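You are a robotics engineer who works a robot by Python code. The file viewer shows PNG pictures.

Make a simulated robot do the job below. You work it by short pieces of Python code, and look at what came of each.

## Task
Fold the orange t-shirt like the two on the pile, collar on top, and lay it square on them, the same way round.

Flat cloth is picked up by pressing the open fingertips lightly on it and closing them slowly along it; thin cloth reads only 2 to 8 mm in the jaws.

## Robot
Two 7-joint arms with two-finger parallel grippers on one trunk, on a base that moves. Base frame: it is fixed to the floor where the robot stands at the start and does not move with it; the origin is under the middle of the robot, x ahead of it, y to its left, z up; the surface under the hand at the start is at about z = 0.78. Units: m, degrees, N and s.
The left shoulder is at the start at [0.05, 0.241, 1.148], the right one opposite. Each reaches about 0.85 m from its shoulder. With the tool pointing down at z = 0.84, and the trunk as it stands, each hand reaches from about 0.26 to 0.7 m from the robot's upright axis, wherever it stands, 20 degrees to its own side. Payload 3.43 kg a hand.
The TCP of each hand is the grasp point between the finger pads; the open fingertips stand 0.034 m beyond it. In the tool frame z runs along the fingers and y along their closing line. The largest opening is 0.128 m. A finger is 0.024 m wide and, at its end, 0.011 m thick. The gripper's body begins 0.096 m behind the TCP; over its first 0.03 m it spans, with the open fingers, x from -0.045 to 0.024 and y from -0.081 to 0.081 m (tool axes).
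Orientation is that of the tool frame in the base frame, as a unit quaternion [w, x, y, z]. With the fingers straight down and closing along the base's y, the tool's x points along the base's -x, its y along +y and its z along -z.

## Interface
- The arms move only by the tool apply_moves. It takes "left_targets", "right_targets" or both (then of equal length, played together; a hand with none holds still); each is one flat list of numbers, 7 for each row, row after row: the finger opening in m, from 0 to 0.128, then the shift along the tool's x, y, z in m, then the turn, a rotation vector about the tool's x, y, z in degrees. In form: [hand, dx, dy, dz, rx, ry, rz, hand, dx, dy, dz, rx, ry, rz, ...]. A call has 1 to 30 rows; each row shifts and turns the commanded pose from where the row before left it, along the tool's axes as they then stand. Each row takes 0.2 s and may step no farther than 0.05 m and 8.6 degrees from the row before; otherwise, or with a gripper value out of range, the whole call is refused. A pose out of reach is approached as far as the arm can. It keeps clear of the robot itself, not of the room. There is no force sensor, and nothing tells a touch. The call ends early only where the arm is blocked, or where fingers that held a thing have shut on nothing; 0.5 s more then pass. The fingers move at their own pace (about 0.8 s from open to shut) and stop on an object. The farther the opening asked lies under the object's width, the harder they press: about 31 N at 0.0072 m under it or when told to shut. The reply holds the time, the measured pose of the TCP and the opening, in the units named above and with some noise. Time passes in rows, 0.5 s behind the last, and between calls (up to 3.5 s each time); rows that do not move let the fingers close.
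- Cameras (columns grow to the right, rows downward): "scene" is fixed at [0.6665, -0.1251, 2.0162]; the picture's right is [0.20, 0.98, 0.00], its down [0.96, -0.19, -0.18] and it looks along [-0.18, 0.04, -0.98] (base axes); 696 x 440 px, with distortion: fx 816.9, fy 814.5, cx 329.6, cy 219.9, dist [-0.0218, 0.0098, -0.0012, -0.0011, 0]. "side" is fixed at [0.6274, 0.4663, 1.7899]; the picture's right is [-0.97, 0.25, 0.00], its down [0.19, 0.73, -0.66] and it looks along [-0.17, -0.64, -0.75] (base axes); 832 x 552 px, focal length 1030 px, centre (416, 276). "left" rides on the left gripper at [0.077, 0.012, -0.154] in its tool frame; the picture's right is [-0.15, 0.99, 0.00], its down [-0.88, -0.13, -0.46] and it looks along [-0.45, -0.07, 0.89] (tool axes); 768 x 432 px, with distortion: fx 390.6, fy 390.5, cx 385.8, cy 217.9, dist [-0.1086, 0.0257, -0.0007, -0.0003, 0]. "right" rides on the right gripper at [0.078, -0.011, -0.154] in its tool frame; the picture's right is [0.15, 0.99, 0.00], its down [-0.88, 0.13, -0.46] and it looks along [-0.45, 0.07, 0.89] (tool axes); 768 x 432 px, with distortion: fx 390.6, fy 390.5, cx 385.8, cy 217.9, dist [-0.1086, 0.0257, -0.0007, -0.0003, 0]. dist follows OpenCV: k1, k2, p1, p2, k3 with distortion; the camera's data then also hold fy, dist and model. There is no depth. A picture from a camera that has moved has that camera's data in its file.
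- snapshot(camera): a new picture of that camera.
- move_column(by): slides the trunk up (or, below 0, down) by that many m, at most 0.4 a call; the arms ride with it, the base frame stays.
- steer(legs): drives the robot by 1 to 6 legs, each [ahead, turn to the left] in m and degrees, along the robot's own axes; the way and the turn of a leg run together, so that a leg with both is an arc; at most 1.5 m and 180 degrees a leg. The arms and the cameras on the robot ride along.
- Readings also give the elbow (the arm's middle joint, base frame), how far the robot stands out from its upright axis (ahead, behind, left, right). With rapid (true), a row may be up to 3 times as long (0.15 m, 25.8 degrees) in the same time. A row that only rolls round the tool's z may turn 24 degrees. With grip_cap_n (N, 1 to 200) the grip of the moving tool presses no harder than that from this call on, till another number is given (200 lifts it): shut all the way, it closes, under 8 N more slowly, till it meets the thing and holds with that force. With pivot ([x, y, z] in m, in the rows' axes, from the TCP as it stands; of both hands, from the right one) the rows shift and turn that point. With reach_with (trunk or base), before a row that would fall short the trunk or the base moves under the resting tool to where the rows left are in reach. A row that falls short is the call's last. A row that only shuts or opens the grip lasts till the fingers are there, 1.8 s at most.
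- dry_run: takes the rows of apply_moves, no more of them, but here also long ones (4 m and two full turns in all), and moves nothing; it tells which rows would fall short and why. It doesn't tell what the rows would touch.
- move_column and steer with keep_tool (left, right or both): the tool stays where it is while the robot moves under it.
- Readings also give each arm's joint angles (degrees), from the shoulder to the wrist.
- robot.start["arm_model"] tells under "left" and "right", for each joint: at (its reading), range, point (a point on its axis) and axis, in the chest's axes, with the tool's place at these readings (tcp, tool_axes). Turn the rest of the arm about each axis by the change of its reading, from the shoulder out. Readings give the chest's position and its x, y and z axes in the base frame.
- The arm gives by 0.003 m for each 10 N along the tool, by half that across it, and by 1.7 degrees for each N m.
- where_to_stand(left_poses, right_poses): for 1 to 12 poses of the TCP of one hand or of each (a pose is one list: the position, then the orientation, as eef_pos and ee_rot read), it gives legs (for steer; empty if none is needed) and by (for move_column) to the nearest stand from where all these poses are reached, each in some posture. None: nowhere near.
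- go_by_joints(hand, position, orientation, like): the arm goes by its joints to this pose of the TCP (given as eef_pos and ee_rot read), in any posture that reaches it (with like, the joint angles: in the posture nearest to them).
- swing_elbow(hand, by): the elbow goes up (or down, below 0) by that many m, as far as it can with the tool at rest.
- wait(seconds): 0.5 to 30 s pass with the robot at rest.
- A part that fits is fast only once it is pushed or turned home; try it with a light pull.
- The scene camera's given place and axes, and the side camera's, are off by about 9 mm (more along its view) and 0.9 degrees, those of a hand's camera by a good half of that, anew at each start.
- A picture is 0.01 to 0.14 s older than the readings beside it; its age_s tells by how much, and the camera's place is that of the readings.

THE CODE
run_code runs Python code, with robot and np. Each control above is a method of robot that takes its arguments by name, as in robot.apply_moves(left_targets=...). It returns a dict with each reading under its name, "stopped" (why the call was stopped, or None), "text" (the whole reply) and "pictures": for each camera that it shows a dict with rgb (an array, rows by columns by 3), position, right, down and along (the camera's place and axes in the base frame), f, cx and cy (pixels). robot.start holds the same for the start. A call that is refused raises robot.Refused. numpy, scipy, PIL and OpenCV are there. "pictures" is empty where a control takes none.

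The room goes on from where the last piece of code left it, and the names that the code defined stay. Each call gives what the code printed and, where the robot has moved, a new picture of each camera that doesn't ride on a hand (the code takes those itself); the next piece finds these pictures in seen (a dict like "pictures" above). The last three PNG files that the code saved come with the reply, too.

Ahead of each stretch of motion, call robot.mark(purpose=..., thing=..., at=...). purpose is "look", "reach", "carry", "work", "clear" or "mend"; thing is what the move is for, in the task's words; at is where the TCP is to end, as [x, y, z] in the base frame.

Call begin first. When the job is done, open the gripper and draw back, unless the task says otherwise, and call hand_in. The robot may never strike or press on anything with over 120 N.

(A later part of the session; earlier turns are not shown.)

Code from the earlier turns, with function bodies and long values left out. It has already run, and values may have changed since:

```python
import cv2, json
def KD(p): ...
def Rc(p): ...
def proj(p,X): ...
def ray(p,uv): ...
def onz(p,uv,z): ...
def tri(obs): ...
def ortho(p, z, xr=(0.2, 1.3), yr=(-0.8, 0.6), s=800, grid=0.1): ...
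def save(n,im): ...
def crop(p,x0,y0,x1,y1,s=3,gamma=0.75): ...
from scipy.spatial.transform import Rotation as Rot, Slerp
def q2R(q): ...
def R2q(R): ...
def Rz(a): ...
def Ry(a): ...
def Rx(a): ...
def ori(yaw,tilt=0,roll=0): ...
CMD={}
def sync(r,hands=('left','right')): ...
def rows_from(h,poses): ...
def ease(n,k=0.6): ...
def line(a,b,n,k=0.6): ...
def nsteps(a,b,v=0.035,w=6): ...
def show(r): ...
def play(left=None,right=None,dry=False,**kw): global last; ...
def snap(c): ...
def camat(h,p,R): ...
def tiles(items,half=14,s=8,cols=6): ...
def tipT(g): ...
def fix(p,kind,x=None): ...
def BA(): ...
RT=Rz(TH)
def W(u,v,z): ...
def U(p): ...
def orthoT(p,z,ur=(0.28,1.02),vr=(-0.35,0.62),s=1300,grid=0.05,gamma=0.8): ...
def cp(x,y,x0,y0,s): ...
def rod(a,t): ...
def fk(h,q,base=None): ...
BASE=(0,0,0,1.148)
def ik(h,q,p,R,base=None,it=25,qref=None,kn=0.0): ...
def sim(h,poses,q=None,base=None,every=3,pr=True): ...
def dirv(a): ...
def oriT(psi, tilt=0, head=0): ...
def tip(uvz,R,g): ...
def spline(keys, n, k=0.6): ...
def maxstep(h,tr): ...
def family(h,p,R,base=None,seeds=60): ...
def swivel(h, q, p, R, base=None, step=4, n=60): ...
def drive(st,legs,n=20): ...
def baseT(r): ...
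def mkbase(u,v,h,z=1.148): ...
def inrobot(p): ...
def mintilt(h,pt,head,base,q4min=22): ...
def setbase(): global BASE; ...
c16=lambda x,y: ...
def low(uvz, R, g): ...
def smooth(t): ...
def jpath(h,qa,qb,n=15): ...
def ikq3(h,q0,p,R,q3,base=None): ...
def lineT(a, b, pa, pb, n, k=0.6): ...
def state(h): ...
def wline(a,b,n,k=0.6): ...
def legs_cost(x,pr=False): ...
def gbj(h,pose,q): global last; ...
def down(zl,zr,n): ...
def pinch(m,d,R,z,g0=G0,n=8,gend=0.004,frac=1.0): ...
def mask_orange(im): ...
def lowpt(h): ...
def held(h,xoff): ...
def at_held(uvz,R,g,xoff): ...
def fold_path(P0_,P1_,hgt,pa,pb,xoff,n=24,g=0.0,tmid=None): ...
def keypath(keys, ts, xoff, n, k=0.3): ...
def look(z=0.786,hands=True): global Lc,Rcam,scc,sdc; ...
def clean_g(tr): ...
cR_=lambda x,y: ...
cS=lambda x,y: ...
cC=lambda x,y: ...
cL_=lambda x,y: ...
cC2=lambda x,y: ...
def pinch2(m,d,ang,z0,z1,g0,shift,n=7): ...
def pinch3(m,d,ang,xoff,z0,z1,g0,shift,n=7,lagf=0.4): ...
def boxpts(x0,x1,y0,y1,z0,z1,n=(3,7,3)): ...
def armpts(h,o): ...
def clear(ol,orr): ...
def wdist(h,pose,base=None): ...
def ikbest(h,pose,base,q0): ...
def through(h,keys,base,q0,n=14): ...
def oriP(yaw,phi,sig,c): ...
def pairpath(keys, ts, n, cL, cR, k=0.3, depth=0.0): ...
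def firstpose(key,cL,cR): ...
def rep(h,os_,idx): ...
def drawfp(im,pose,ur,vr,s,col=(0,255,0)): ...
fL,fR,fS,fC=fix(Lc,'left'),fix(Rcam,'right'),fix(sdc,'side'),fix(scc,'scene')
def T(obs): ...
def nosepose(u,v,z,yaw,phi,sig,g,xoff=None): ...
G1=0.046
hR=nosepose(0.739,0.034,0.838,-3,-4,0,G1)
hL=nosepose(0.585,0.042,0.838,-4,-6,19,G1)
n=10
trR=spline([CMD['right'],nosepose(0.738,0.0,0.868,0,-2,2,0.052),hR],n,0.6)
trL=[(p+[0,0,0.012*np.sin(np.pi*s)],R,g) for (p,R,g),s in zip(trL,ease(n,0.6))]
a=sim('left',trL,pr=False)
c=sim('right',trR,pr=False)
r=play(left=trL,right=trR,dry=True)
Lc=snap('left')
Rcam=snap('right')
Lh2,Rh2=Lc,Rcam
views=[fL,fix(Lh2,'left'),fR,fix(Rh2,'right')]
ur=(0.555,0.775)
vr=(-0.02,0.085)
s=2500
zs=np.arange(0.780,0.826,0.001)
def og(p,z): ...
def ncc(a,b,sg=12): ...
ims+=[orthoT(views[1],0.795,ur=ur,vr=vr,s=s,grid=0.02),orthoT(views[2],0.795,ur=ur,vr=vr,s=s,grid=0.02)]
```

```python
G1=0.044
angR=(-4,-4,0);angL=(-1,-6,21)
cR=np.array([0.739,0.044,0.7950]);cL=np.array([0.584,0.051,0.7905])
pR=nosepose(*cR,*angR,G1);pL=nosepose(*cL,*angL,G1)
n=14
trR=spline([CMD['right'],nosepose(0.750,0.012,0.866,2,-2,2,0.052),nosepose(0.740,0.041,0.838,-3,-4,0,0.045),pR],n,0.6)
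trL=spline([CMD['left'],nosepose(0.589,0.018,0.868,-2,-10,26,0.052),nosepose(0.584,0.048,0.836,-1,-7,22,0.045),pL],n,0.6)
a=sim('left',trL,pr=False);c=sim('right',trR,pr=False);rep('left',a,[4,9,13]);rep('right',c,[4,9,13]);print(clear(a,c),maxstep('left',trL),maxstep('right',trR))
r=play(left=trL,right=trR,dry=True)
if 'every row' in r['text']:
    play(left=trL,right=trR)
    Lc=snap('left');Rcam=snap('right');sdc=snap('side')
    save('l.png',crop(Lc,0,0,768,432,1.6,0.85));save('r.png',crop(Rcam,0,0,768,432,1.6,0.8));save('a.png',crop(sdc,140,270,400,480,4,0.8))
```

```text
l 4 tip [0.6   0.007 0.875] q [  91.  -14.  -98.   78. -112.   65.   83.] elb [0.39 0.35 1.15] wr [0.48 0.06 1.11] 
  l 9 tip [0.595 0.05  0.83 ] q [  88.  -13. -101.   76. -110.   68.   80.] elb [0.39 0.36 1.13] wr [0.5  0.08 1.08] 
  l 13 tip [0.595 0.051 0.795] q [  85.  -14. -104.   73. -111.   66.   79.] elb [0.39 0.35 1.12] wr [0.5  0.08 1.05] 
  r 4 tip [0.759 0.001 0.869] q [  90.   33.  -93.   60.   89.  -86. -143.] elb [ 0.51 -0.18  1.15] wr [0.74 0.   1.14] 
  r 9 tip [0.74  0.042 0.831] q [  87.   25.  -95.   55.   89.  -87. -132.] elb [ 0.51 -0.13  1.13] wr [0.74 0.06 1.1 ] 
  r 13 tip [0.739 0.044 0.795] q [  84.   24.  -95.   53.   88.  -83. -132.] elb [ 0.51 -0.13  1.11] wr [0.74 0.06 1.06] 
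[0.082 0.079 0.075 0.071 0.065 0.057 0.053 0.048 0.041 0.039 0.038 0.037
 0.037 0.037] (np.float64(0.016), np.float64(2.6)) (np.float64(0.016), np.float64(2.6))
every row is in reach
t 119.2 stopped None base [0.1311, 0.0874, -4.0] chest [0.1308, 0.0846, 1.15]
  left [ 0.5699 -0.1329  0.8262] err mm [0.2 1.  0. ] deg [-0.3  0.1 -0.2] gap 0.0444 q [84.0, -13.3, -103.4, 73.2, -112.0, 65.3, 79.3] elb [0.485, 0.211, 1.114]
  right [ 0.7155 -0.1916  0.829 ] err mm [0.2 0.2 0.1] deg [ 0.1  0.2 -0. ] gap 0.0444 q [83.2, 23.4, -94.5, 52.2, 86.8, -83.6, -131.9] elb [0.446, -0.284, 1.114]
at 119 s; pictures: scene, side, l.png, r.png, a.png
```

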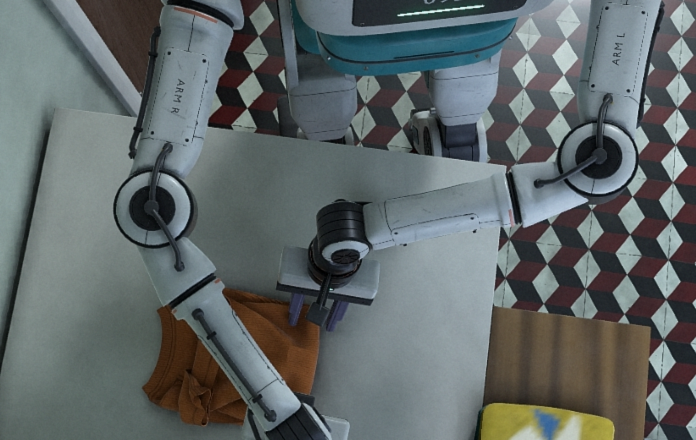

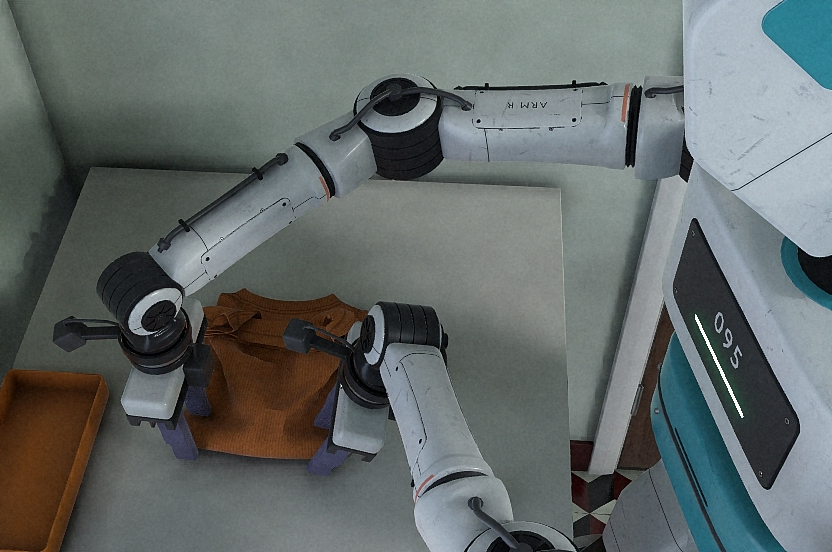

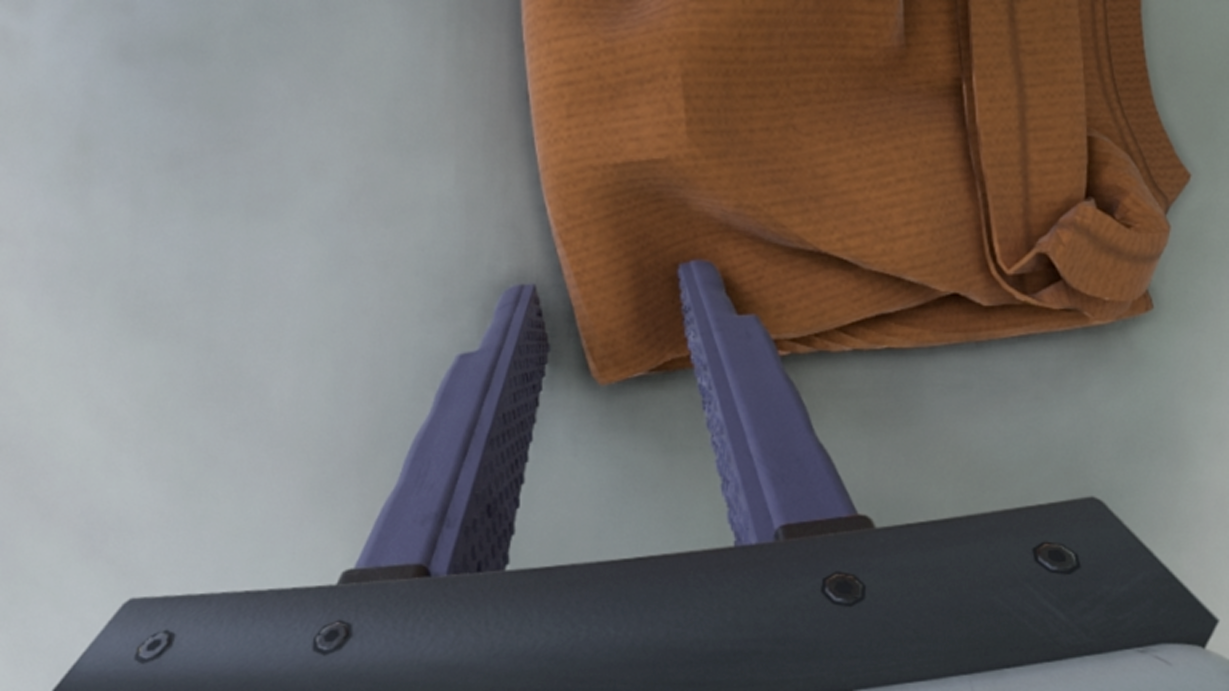

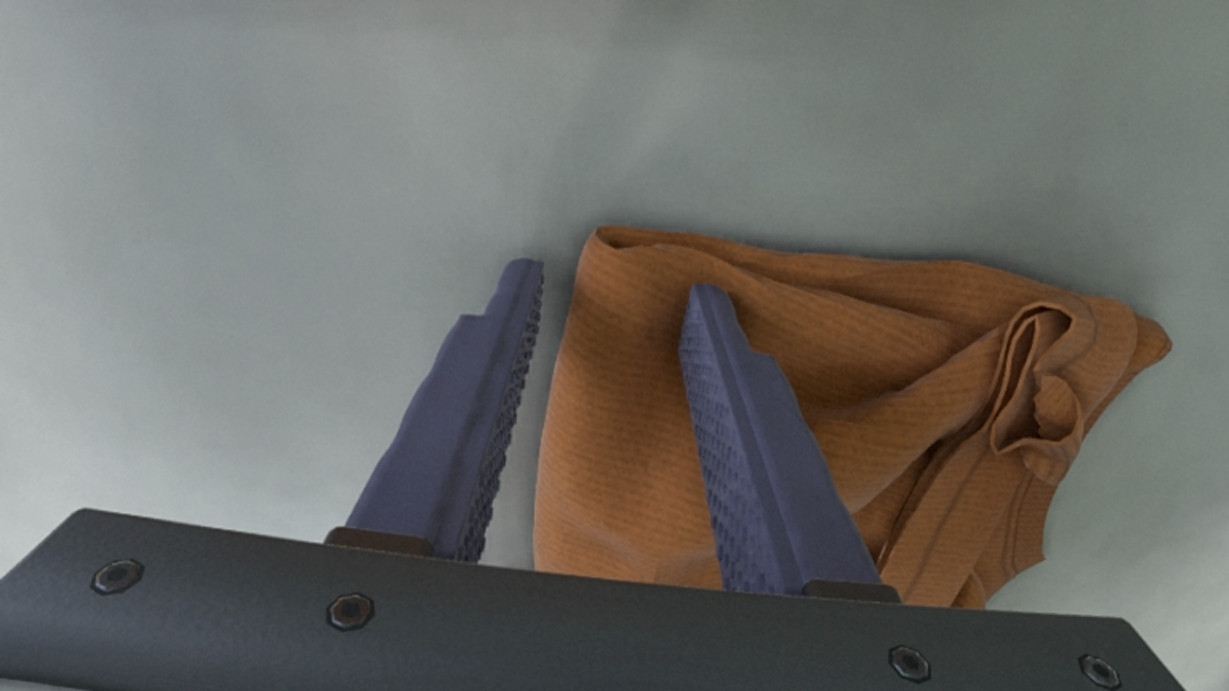

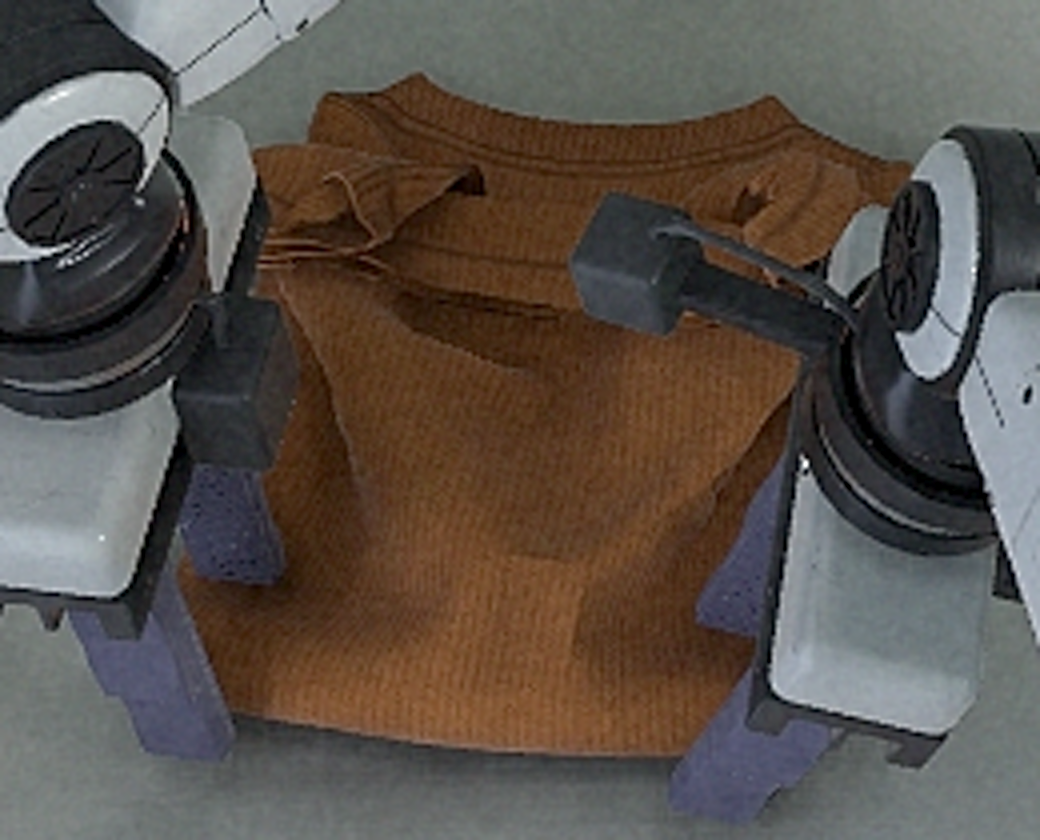

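```python
def nclose(c,ang,z0,z1,shift,n=8,lagf=0.4):
    gs=list(np.linspace(G1,0,n+1)[1:])+[0,0];pv=[G1]+gs[:-1];d=-dirv(90+ang[0]);out=[]
    for g,gp in zip(gs,pv):
        f=min(1,(G1-(lagf*gp+(1-lagf)*g))/(G1-0.008))
        x=c+d*shift*f;out.append(nosepose(x[0],x[1],z0+(z1-z0)*f,*ang,g))
    return out
trR=nclose(cR,angR,0.7925,0.7945,0.018);trL=nclose(cL,angL,0.7885,0.7912,0.018)
r=play(left=trL,right=trR,dry=True)
if 'every row' in r['text']:
    play(left=trL,right=trR)
    Lc=snap('left');Rcam=snap('right');sdc=snap('side')
    save('l.png',crop(Lc,0,0,768,432,1.6,0.85));save('r.png',crop(Rcam,0,0,768,432,1.6,0.8));save('a.png',crop(sdc,140,270,400,480,4,0.8))
```

```text
every row is in reach
t 126.7 stopped None base [0.1311, 0.0874, -4.0] chest [0.1306, 0.0846, 1.15]
  left [ 0.5634 -0.1509  0.8271] err mm [-0.2 -0.   0.2] deg [ 0.2 -0.2 -0.1] gap 0.0074 q [83.6, -17.2, -103.3, 69.1, -111.7, 66.1, 78.8] elb [0.477, 0.192, 1.113]
  right [ 0.7083 -0.2082  0.8291] err mm [-0.1  0.2  0.7] deg [0.  0.  0.1] gap 0.007 q [83.1, 26.7, -94.2, 55.5, 86.4, -83.5, -132.0] elb [0.438, -0.3, 1.114]
at 127 s; pictures: scene, side, l.png, r.png, a.png
```

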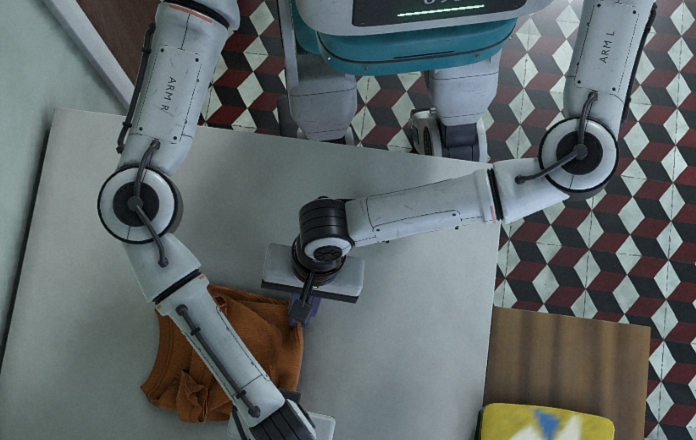

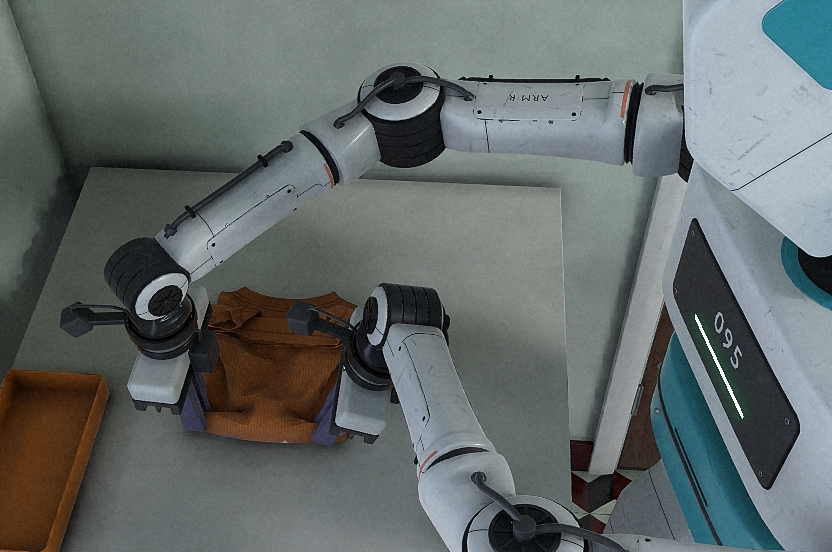

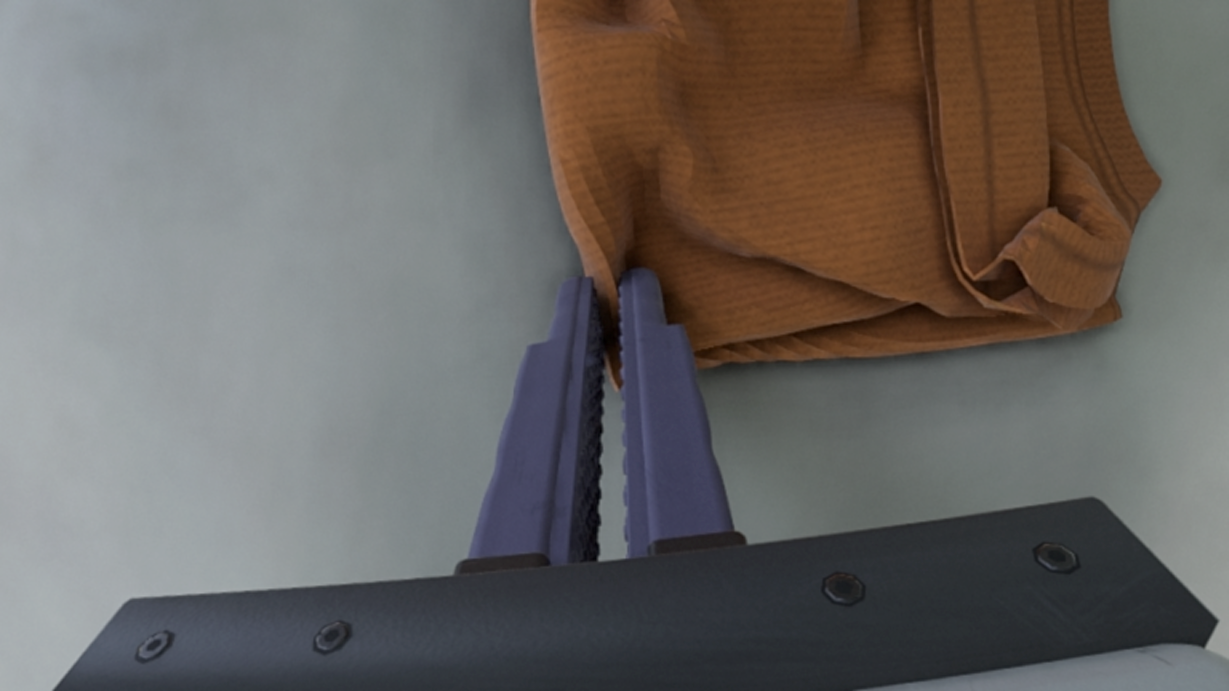

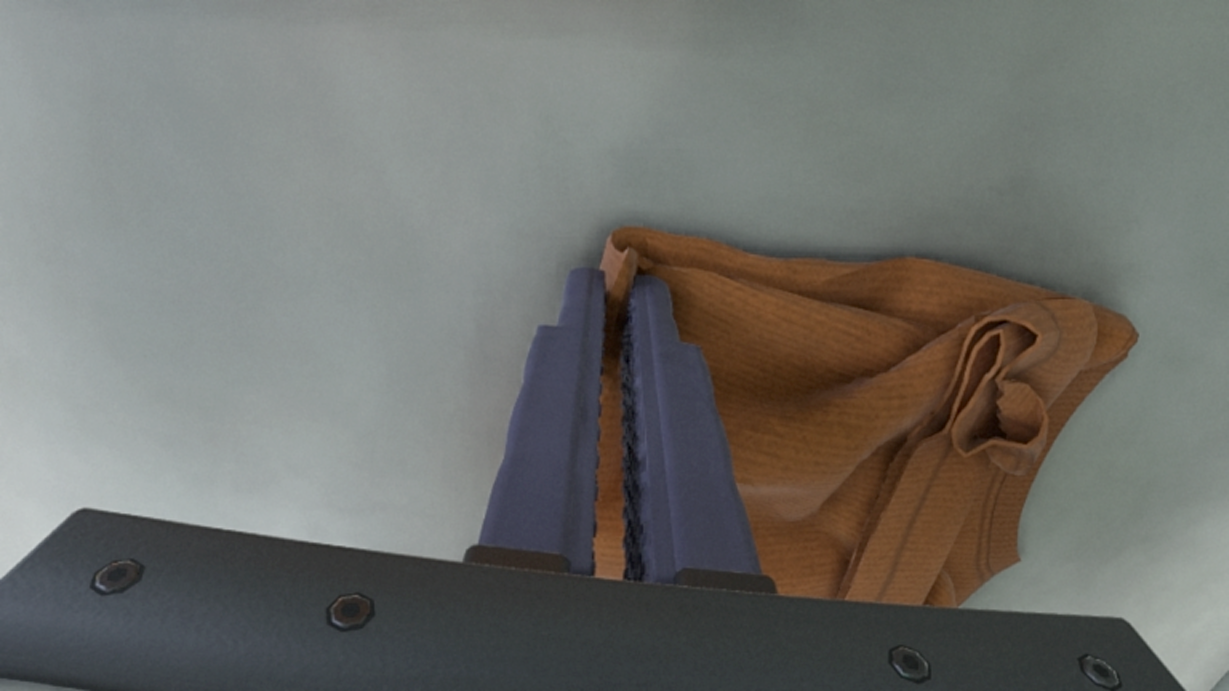

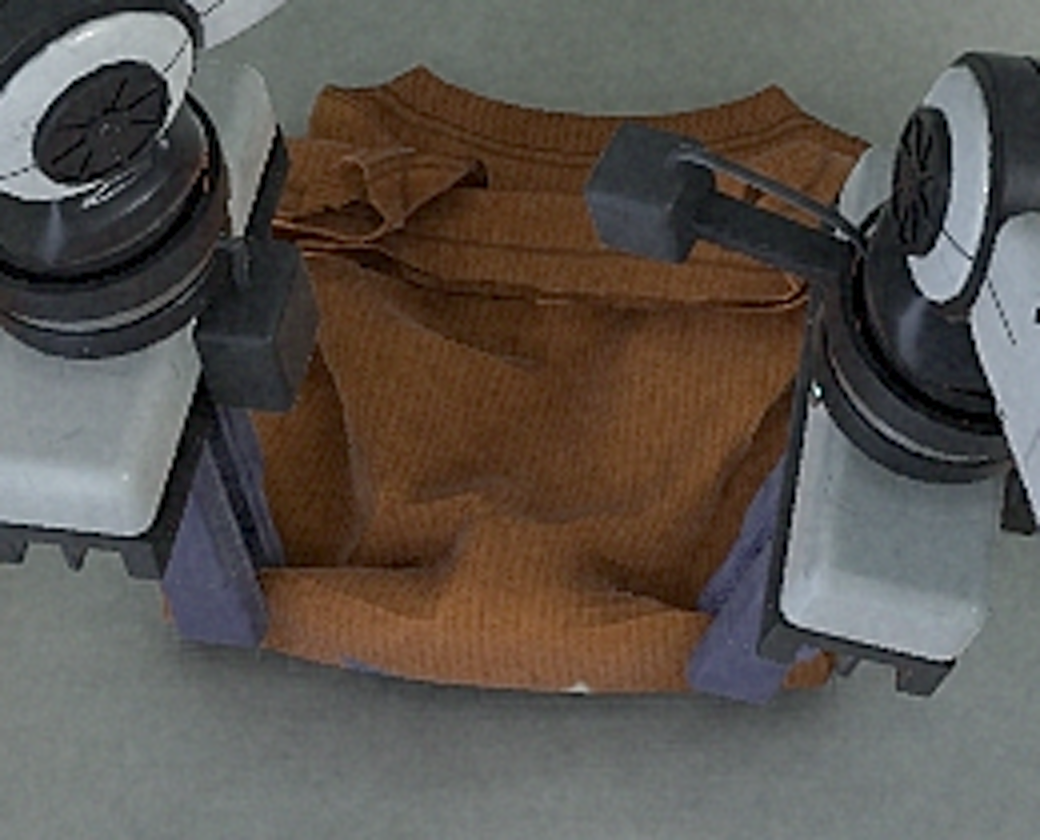

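```python
def curkey():
    a=held('left',0);b=held('right',0);m=(a+b)/2;d=b-a
    return m,np.degrees(np.arctan2(d[1],d[0])),np.hypot(d[0],d[1])/2,d[2]
def blend(h,tr,p0,m=6):
    # fade out the difference between the commanded pose and the path's nominal first pose
    dp=CMD[h][0]-p0[0];dr=Rot.from_matrix(CMD[h][1]@p0[1].T).as_rotvec();out=[]
    for i,(p,R,g) in enumerate(tr):
        w=max(0,1-(i+1)/m);out.append((p+dp*w,Rot.from_rotvec(dr*w).as_matrix()@R,g))
    return out
m,yw,hw,dz=curkey();print(m,yw,hw,dz)
keys=[[*m,yw,-5,21,0,hw,0],[0.660,0.050,0.88,-3,-4,21,0,hw,0],[0.648,0.078,0.98,-6,-2,20,0,hw,0],[0.642,0.115,1.06,-13,3,19,-1,hw,0],[0.655,0.165,1.095,-28,14,18,-2,hw,0]]
L,Rr=pairpath(keys,[0,0.26,0.54,0.8,1],20,1,1,0.6);l0,r0=firstpose(keys[0],1,1)
L=blend('left',L,l0,8);Rr=blend('right',Rr,r0,8)
a=sim('left',L,pr=False);c=sim('right',Rr,pr=False);rep('left',a,[4,9,14,19]);rep('right',c,[4,9,14,19]);print(clear(a,c),maxstep('left',L),maxstep('right',Rr),max(wdist('right',x) for x in Rr))
keys2=[keys[-1],[0.72,0.275,1.105,-55,40,16,-4,hw,0],[0.80,0.37,1.10,-79,62,14,-6,hw,0],[0.875,0.412,1.085,-90,74,12,-7,hw,0],[0.80,0.412,0.95,-90,70,13,-6,hw,0],[0.69,0.412,0.835,-90,58,15,-4,hw,0]]
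L2,R2=pairpath(keys2,[0,0.2,0.4,0.6,0.8,1],30,1,1,0)
a2=sim('left',L2,q=a[-1][0],pr=False);c2=sim('right',R2,q=c[-1][0],pr=False);rep('left',a2,range(2,30,3));rep('right',c2,range(2,30,3));print(clear(a2,c2),max(wdist('right',x) for x in R2),max(wdist('left',x) for x in L2))
r=play(left=L,right=Rr,dry=True)
```

```text
[0.66608615 0.02964497 0.79489933] -2.8769285999658174 0.07174866293145009 -0.0007986548828419204
  l 4 tip [0.59  0.048 0.856] q [  90.  -14.  -98.   75. -107.   72.   77.] elb [0.39 0.35 1.15] wr [0.49 0.07 1.11] 
  l 9 tip [0.578 0.08  0.966] q [101.  -8. -89.  82. -97.  82.  71.] elb [0.39 0.38 1.21] wr [0.49 0.1  1.22] 
  l 14 tip [0.572 0.134 1.063] q [110.  -2. -82.  81. -89.  93.  55.] elb [0.37 0.41 1.26] wr [0.48 0.14 1.32] 
  l 19 tip [0.592 0.199 1.095] q [113.   5. -82.  82. -90.  96.  33.] elb [0.36 0.44 1.27] wr [0.49 0.18 1.34] 
  r 4 tip [0.734 0.04  0.856] q [  89.   27.  -93.   58.   88.  -90. -130.] elb [ 0.51 -0.14  1.14] wr [0.73 0.06 1.12] 
  r 9 tip [0.721 0.067 0.966] q [  99.   24.  -89.   58.   93. -100. -126.] elb [ 0.51 -0.13  1.19] wr [0.72 0.08 1.24] 
  r 14 tip [0.712 0.101 1.063] q [ 107.   20.  -84.   50.   98. -106. -119.] elb [ 0.5  -0.11  1.24] wr [0.71 0.08 1.33] 
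  r 19 tip [0.718 0.131 1.095] q [ 108.   23.  -81.   55.  100.  -99. -101.] elb [ 0.5  -0.13  1.24] wr [0.7  0.07 1.36] 
[0.034 0.033 0.032 0.032 0.031 0.03  0.03  0.029 0.03  0.03  0.03  0.031
 0.033 0.035 0.039 0.045 0.051 0.057 0.06  0.06 ] (np.float64(0.026), np.float64(4.1)) (np.float64(0.025), np.float64(4.1)) 0.57
  l 2 tip [0.632 0.27  1.102] q [113.  13. -86.  88. -98.  92.  13.] elb [0.34 0.49 1.27] wr [0.49 0.23 1.33] 
  l 5 tip [0.679 0.334 1.105] q [ 112.   23.  -89.   93. -109.   81.   -4.] elb [0.32 0.54 1.26] wr [0.5 0.3 1.3] 
  l 8 tip [0.733 0.395 1.103] q [ 107.   34.  -92.   94. -119.   63.  -21.] elb [0.29 0.58 1.22] wr [0.52 0.38 1.26] 
  l 11 tip [0.786 0.44  1.1  ] q [ 101.   38.  -92.   85. -120.   41.  -39.] elb [0.28 0.6  1.19] wr [0.55 0.46 1.22] 
  l 14 tip [0.843 0.47  1.095] q [  96.   35.  -93.   67. -106.   23.  -64.] elb [0.3  0.59 1.17] wr [0.59 0.51 1.19] 
  l 17 tip [0.875 0.484 1.085] q [ 89.  29. -86.  53. -83.  19. -97.] elb [0.32 0.57 1.14] wr [0.62 0.54 1.16] 
  l 20 tip [0.849 0.484 1.03 ] q [ 87.  35. -92.  62. -91.  12. -85.] elb [0.3  0.59 1.13] wr [0.6  0.54 1.11] 
  l 23 tip [0.8   0.484 0.95 ] q [  78.   42.  -90.   74. -118.   10.  -63.] elb [0.27 0.61 1.1 ] wr [0.55 0.54 1.04] 
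  l 26 tip [0.75  0.484 0.89 ] q [  70.   48.  -87.   82. -125.   12.  -59.] elb [0.23 0.63 1.07] wr [0.51 0.55 1.  ] 
  l 29 tip [0.69  0.484 0.835] q [  67.   54.  -90.   89. -123.   13.  -59.] elb [0.2  0.65 1.07] wr [0.47 0.55 0.97] 
  r 2 tip [0.739 0.174 1.102] q [106.  28. -79.  68.  95. -84. -81.] elb [ 0.5  -0.15  1.23] wr [0.67 0.07 1.34] 
  r 5 tip [0.761 0.216 1.105] q [104.  28. -82.  79.  82. -71. -58.] elb [ 0.5  -0.16  1.22] wr [0.63 0.1  1.31] 
  r 8 tip [0.786 0.261 1.103] q [104.  22. -88.  82.  61. -65. -32.] elb [ 0.51 -0.12  1.22] wr [0.6  0.16 1.27] 
  r 11 tip [0.814 0.3   1.1  ] q [102.  11. -93.  75.  43. -66. -14.] elb [ 0.51 -0.06  1.21] wr [0.59 0.23 1.23] 
  r 14 tip [0.852 0.327 1.095] q [ 99.  -0. -97.  59.  32. -64.  -6.] elb [ 0.5  -0.    1.19] wr [0.6  0.28 1.19] 
  r 17 tip [0.875 0.34  1.085] q [ 95.  -8. -99.  45.  27. -60.  -3.] elb [0.48 0.04 1.17] wr [0.62 0.31 1.16] 
  r 20 tip [0.849 0.34  1.03 ] q [  92.   -6. -102.   53.   23.  -65.    4.] elb [0.49 0.03 1.15] wr [0.59 0.31 1.11] 
  r 23 tip [0.8  0.34 0.95] q [  86.   -6. -105.   61.   20.  -72.   12.] elb [0.49 0.03 1.12] wr [0.55 0.31 1.04] 
  r 26 tip [0.75 0.34 0.89] q [  81.   -7. -106.   66.   20.  -77.   16.] elb [0.48 0.03 1.09] wr [0.51 0.32 1.  ] 
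  r 29 tip [0.69  0.34  0.835] q [  76.   -8. -106.   71.   23.  -82.   19.] elb [0.47 0.04 1.07] wr [0.46 0.32 0.98] 
[0.06  0.06  0.06  0.06  0.061 0.061 0.061 0.061 0.061 0.062 0.062 0.062
 0.061 0.061 0.06  0.059 0.059 0.059 0.059 0.059 0.059 0.058 0.058 0.058
 0.058 0.058 0.058 0.058 0.058 0.057] 0.579 0.564
every row is in reach
at 127 s; pictures: scene, side
```

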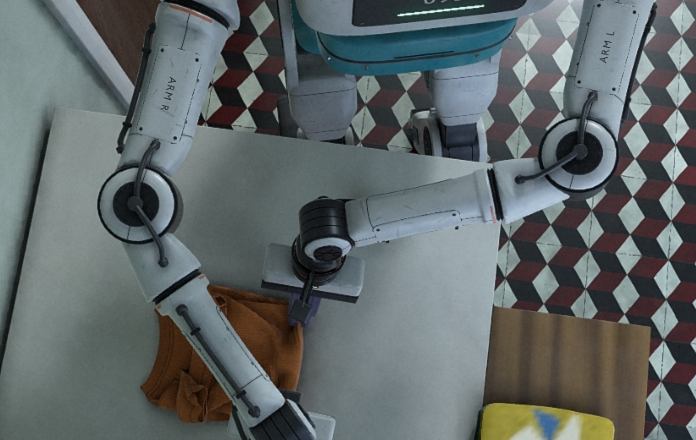

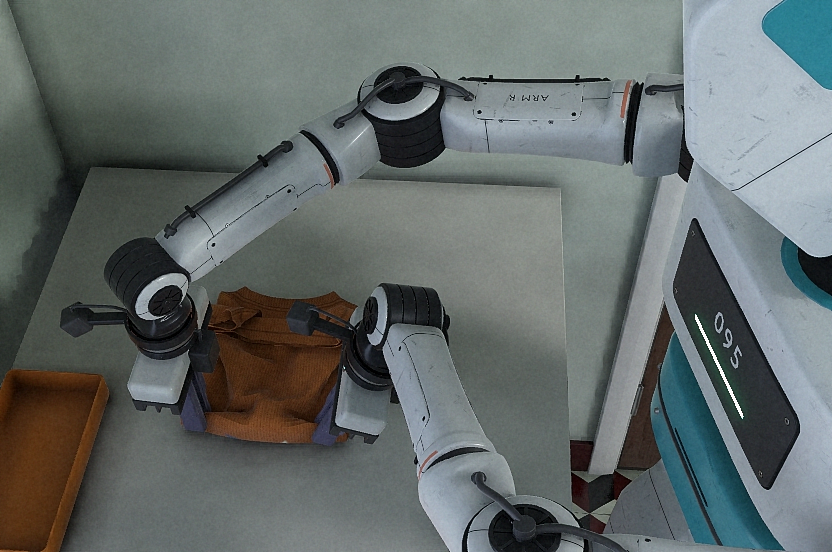

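```python
robot.mark(purpose='carry',thing='folded orange t-shirt, onto the pile',at=[float(x) for x in W(0.665,0.34,0.855)])
play(left=L,right=Rr)
Lc=snap('left');Rcam=snap('right');sdc=snap('side');scc=snap('scene')
save('l.png',crop(Lc,0,0,768,432,1.6,0.85));save('r.png',crop(Rcam,0,0,768,432,1.6,0.8))
```

```text
t 131.2 stopped None base [0.1311, 0.0874, -4.0] chest [0.1306, 0.0844, 1.1477]
  left [0.6108 0.0027 1.1265] err mm [-0.4  0.8  0.1] deg [-0.   0.2 -0.1] gap 0.007 q [113.5, 4.8, -82.2, 82.3, -89.4, 95.6, 33.3] elb [0.481, 0.308, 1.274]
  right [ 0.7171 -0.1109  1.1283] err mm [-0.5  0.3  0.3] deg [ 0.1 -0.1  0. ] gap 0.0067 q [107.7, 23.1, -80.3, 55.9, 99.6, -99.2, -101.1] elb [0.434, -0.282, 1.24]
at 132 s; pictures: scene, side, l.png, r.png
```

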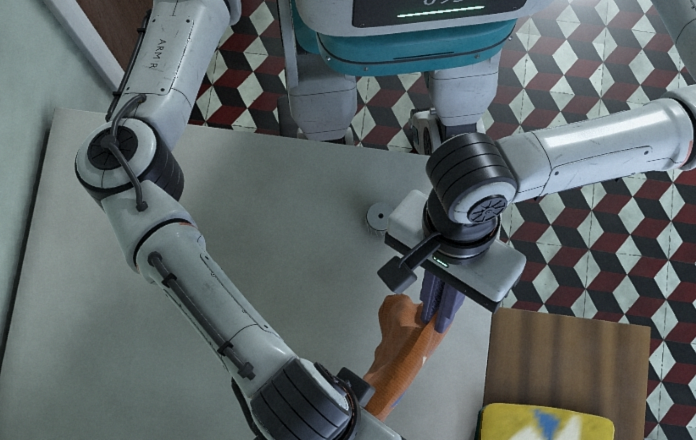

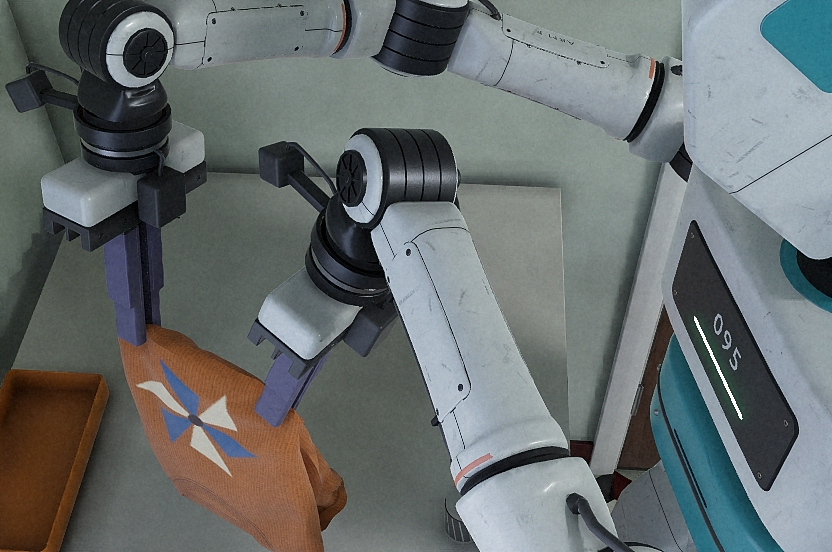

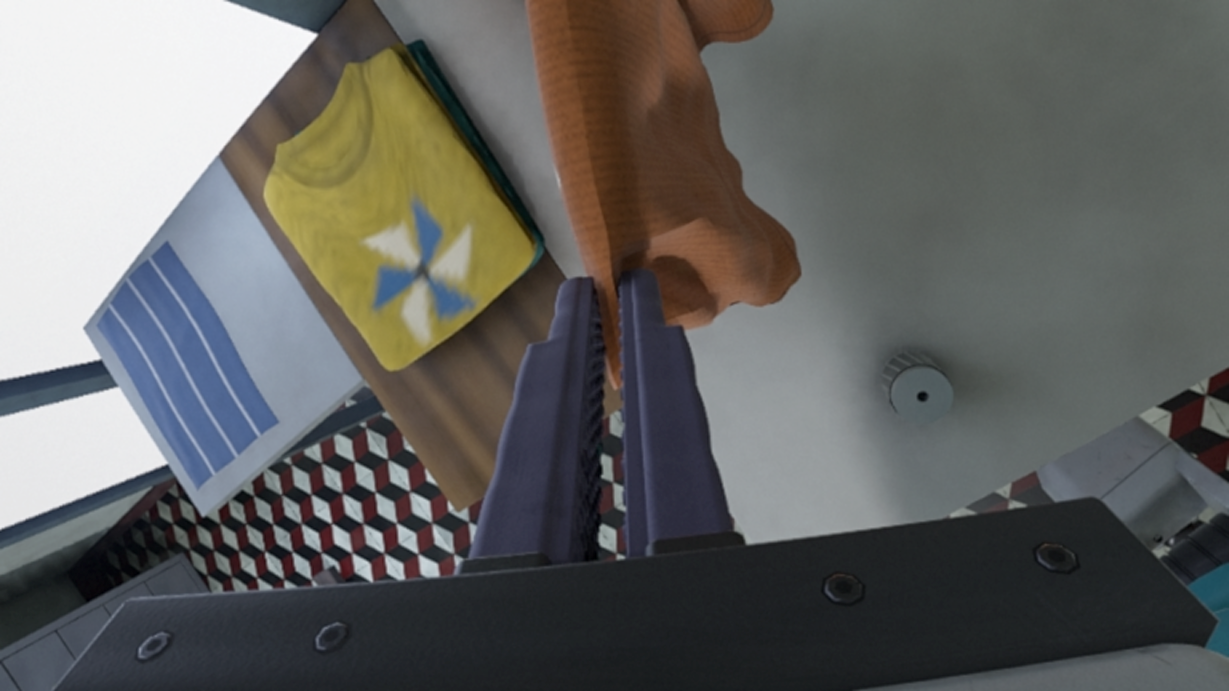

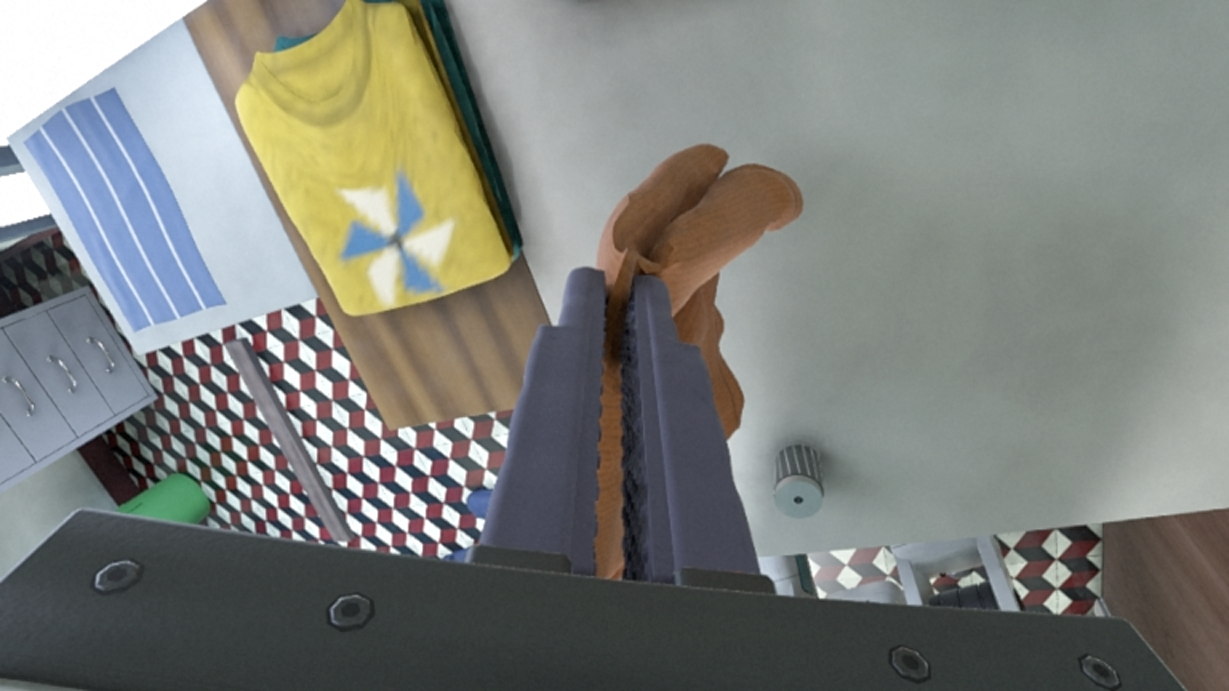

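```python
Lh3,Rh3=Lc,Rcam;fL3,fR3,fS3,fC3=fix(Lc,'left'),fix(Rcam,'right'),fix(sdc,'side'),fix(scc,'scene')
save('a.png',crop(sdc,100,310,380,552,4,0.7))
kwp=dict(ur=(0.63,0.96),vr=(0.27,0.56),s=2200,grid=0.02)
save('b.png',np.hstack([orthoT(fL3,0.808,**kwp),orthoT(fR3,0.808,**kwp)]))
save('c.png',np.hstack([crop(Lc,300,0,520,240,3,0.7),crop(Rcam,340,60,540,300,3,0.7)]))
print('pinwheel');T([(fL3,(421/1.6,270/1.6)),(fR3,(394/1.6,240/1.6))])
print('left neck tip');T([(fL3,(277/1.6,144/1.6)),(fR3,(256/1.6,53/1.6))])
```

```text
pinwheel
[0.7327 0.4098 0.8168] [array([-0.4,  0.1]), array([ 0.4, -0. ])]
left neck tip
[0.9141 0.4626 0.8165] [array([ 0.1, -0. ]), array([-0.2, -0. ])]
at 132 s; pictures: a.png, b.png, c.png
```

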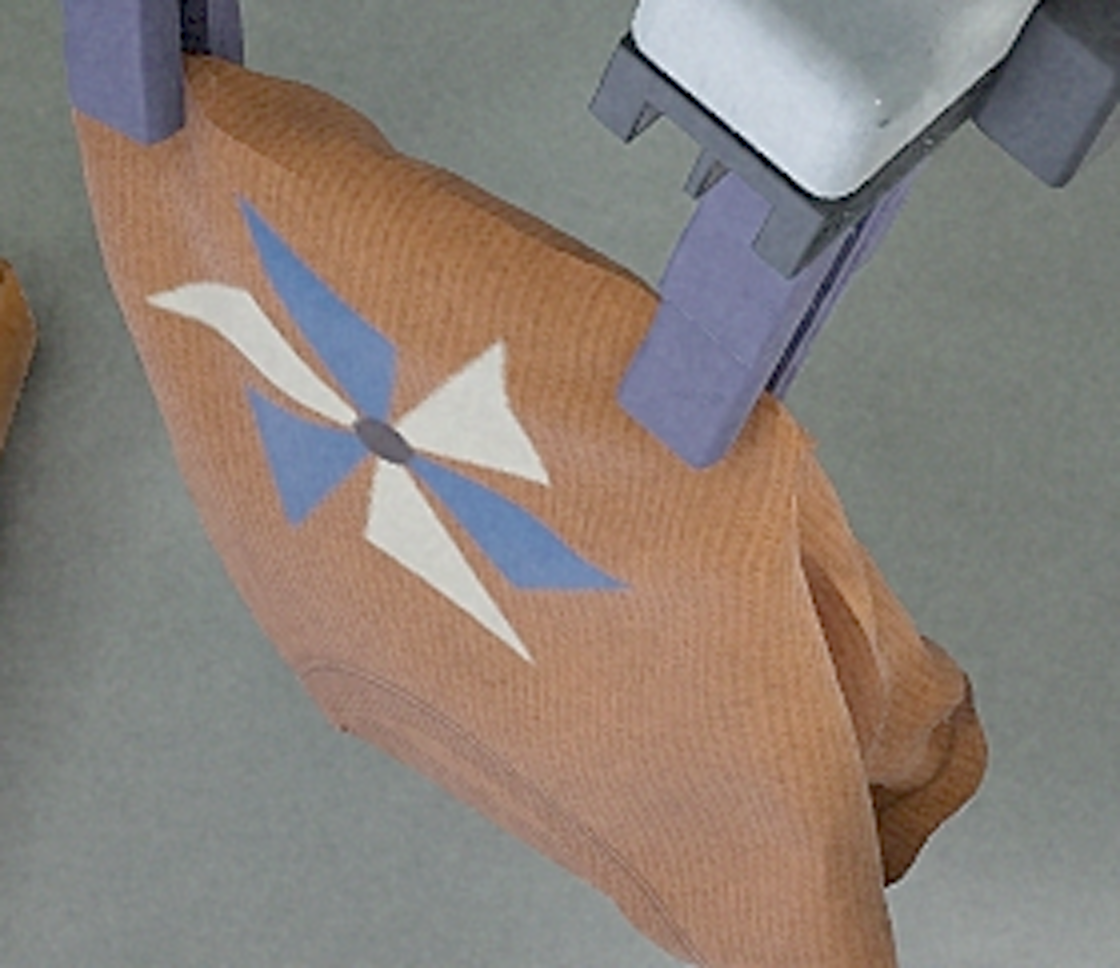

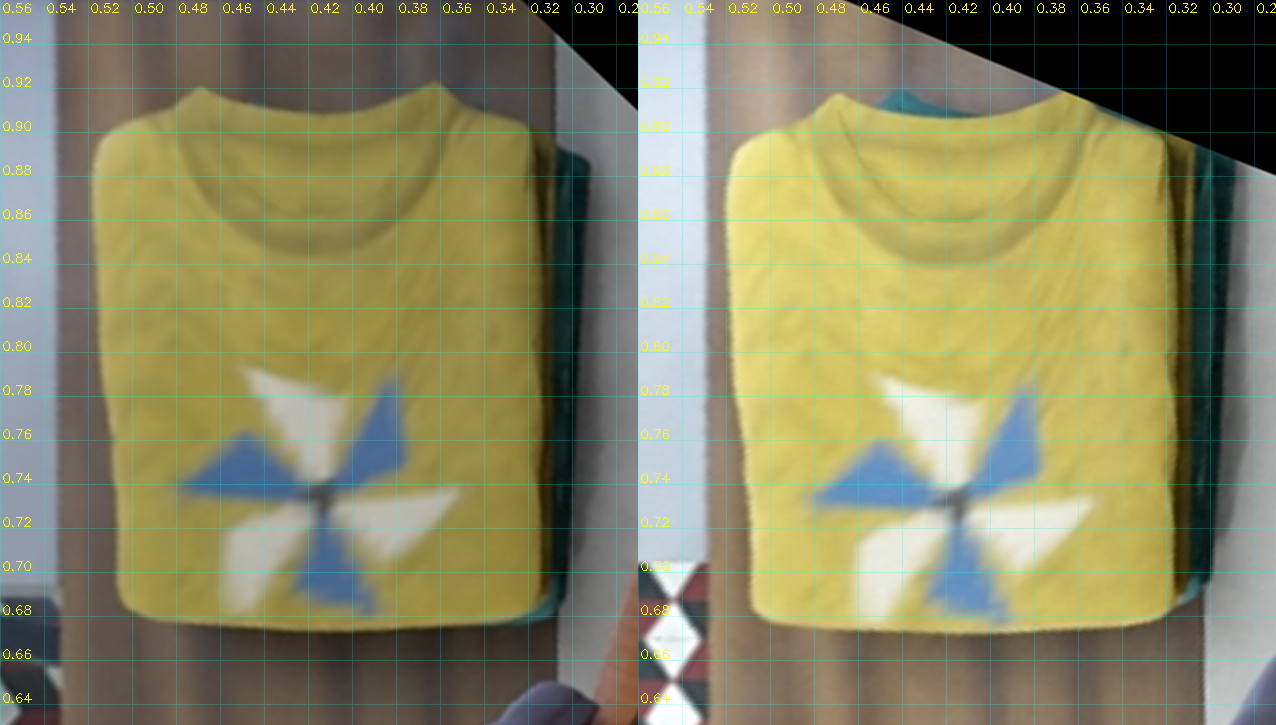

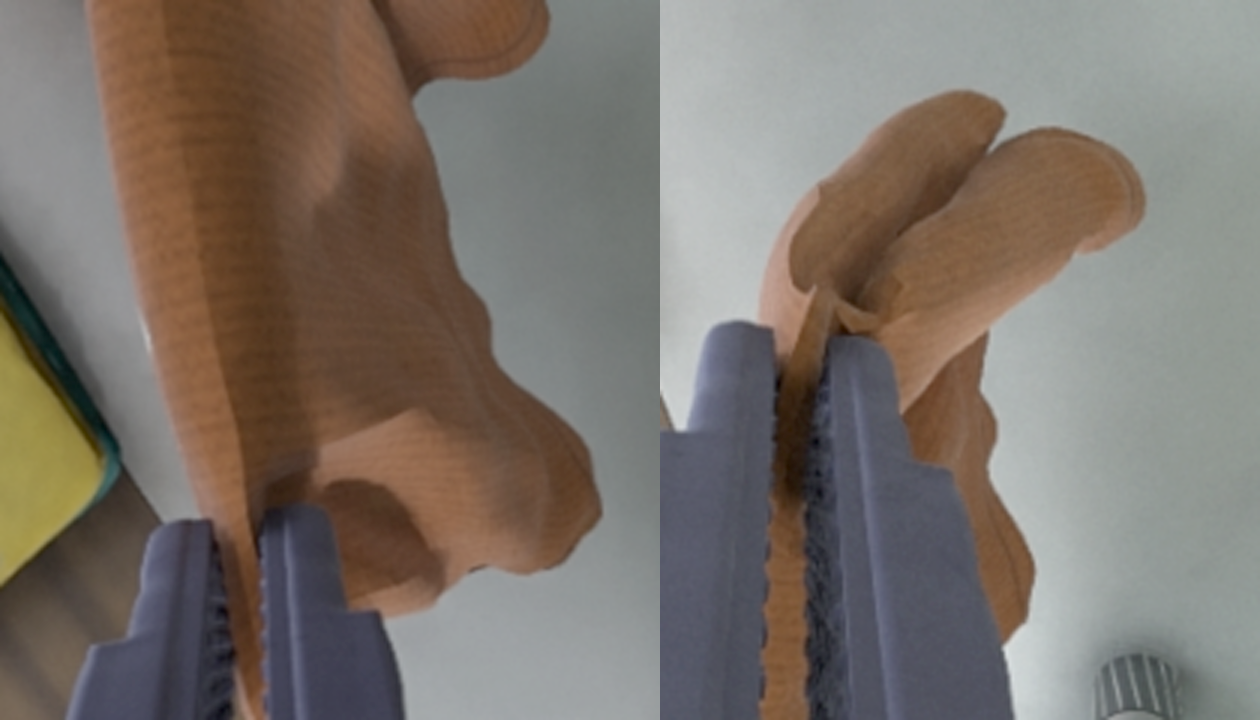

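```python
m,yw,hw,dz=curkey();wv=dirv(yw);nv=dirv(yw+90);print(m,yw,hw)
def loc(X): d=U(X)-m;return np.array([d@wv,d@nv,d[2]]).round(3)
def onplane(p,uv,off):
    d=ray(p,uv)[0];o=p['position'];N=RT@nv;t=((RT@(m+nv*off)-o)@N)/(d@N);return o+d*t
for nm,uv in [('pinwheel',(195.75,420.25)),('far neck tip',(185.5,492.5)),('front neck',(215,497)),('near bottom',(322,551))]:
    print(nm,[loc(onplane(fS3,uv,o)).tolist() for o in (0,0.01,0.02,0.03)])
X,res=tri([(fL3,(482,5)),(fR3,(498,135))]);print('far hem corner',loc(X),res)
X,res=tri([(fL3,(500,170)),(fR3,(464,255)),(fS3,(346,497))]);print('near hem corner',loc(X),res)
X,res=tri([(fL3,(500,170)),(fC3,(388,296)),(fS3,(346,497))]);print('near hem corner',loc(X),res)
# far shoulder along the right camera's ray
for z in (-0.20,-0.22,-0.24,-0.26): print(z,loc(onz(fR3,[(454,95)],m[2]+z)[0]),proj(fS3,onz(fR3,[(454,95)],m[2]+z)[0]).round(0))
save('a.png',crop(scc,340,260,480,430,6,0.7))
```

```text
[0.655 0.165 1.095] -27.999999999999993 0.07174866293145012
pinwheel [[0.032, 0.0, -0.104], [0.018, 0.01, -0.08], [0.005, 0.02, -0.055], [-0.008, 0.03, -0.031]]
far neck tip [[0.084, 0.0, -0.289], [0.069, 0.01, -0.259], [0.054, 0.02, -0.229], [0.039, 0.03, -0.2]]
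front neck [[0.037, 0.0, -0.253], [0.023, 0.01, -0.224], [0.01, 0.02, -0.196], [-0.003, 0.03, -0.167]]
near bottom [[-0.1, 0.0, -0.227], [-0.109, 0.01, -0.199], [-0.119, 0.02, -0.172], [-0.128, 0.03, -0.144]]
far hem corner [ 0.068 -0.061 -0.184] [array([-0.1,  0.1]), array([0.1, 0. ])]
near hem corner [-0.086 -0.062 -0.226] [array([1.6, 2.4]), array([-2.1, -2.3]), array([ 0.1, -2.3])]
near hem corner [-0.087 -0.06  -0.226] [array([-0.3,  3.1]), array([-1.6,  1.2]), array([-0.5, -0.1])]
-0.2 [ 0.092 -0.013 -0.2  ] [173. 436.]
-0.22 [ 0.089 -0.012 -0.22 ] [178. 449.]
-0.24 [ 0.085 -0.011 -0.24 ] [183. 461.]
-0.26 [ 0.082 -0.01  -0.26 ] [188. 473.]
at 132 s; pictures: a.png
```

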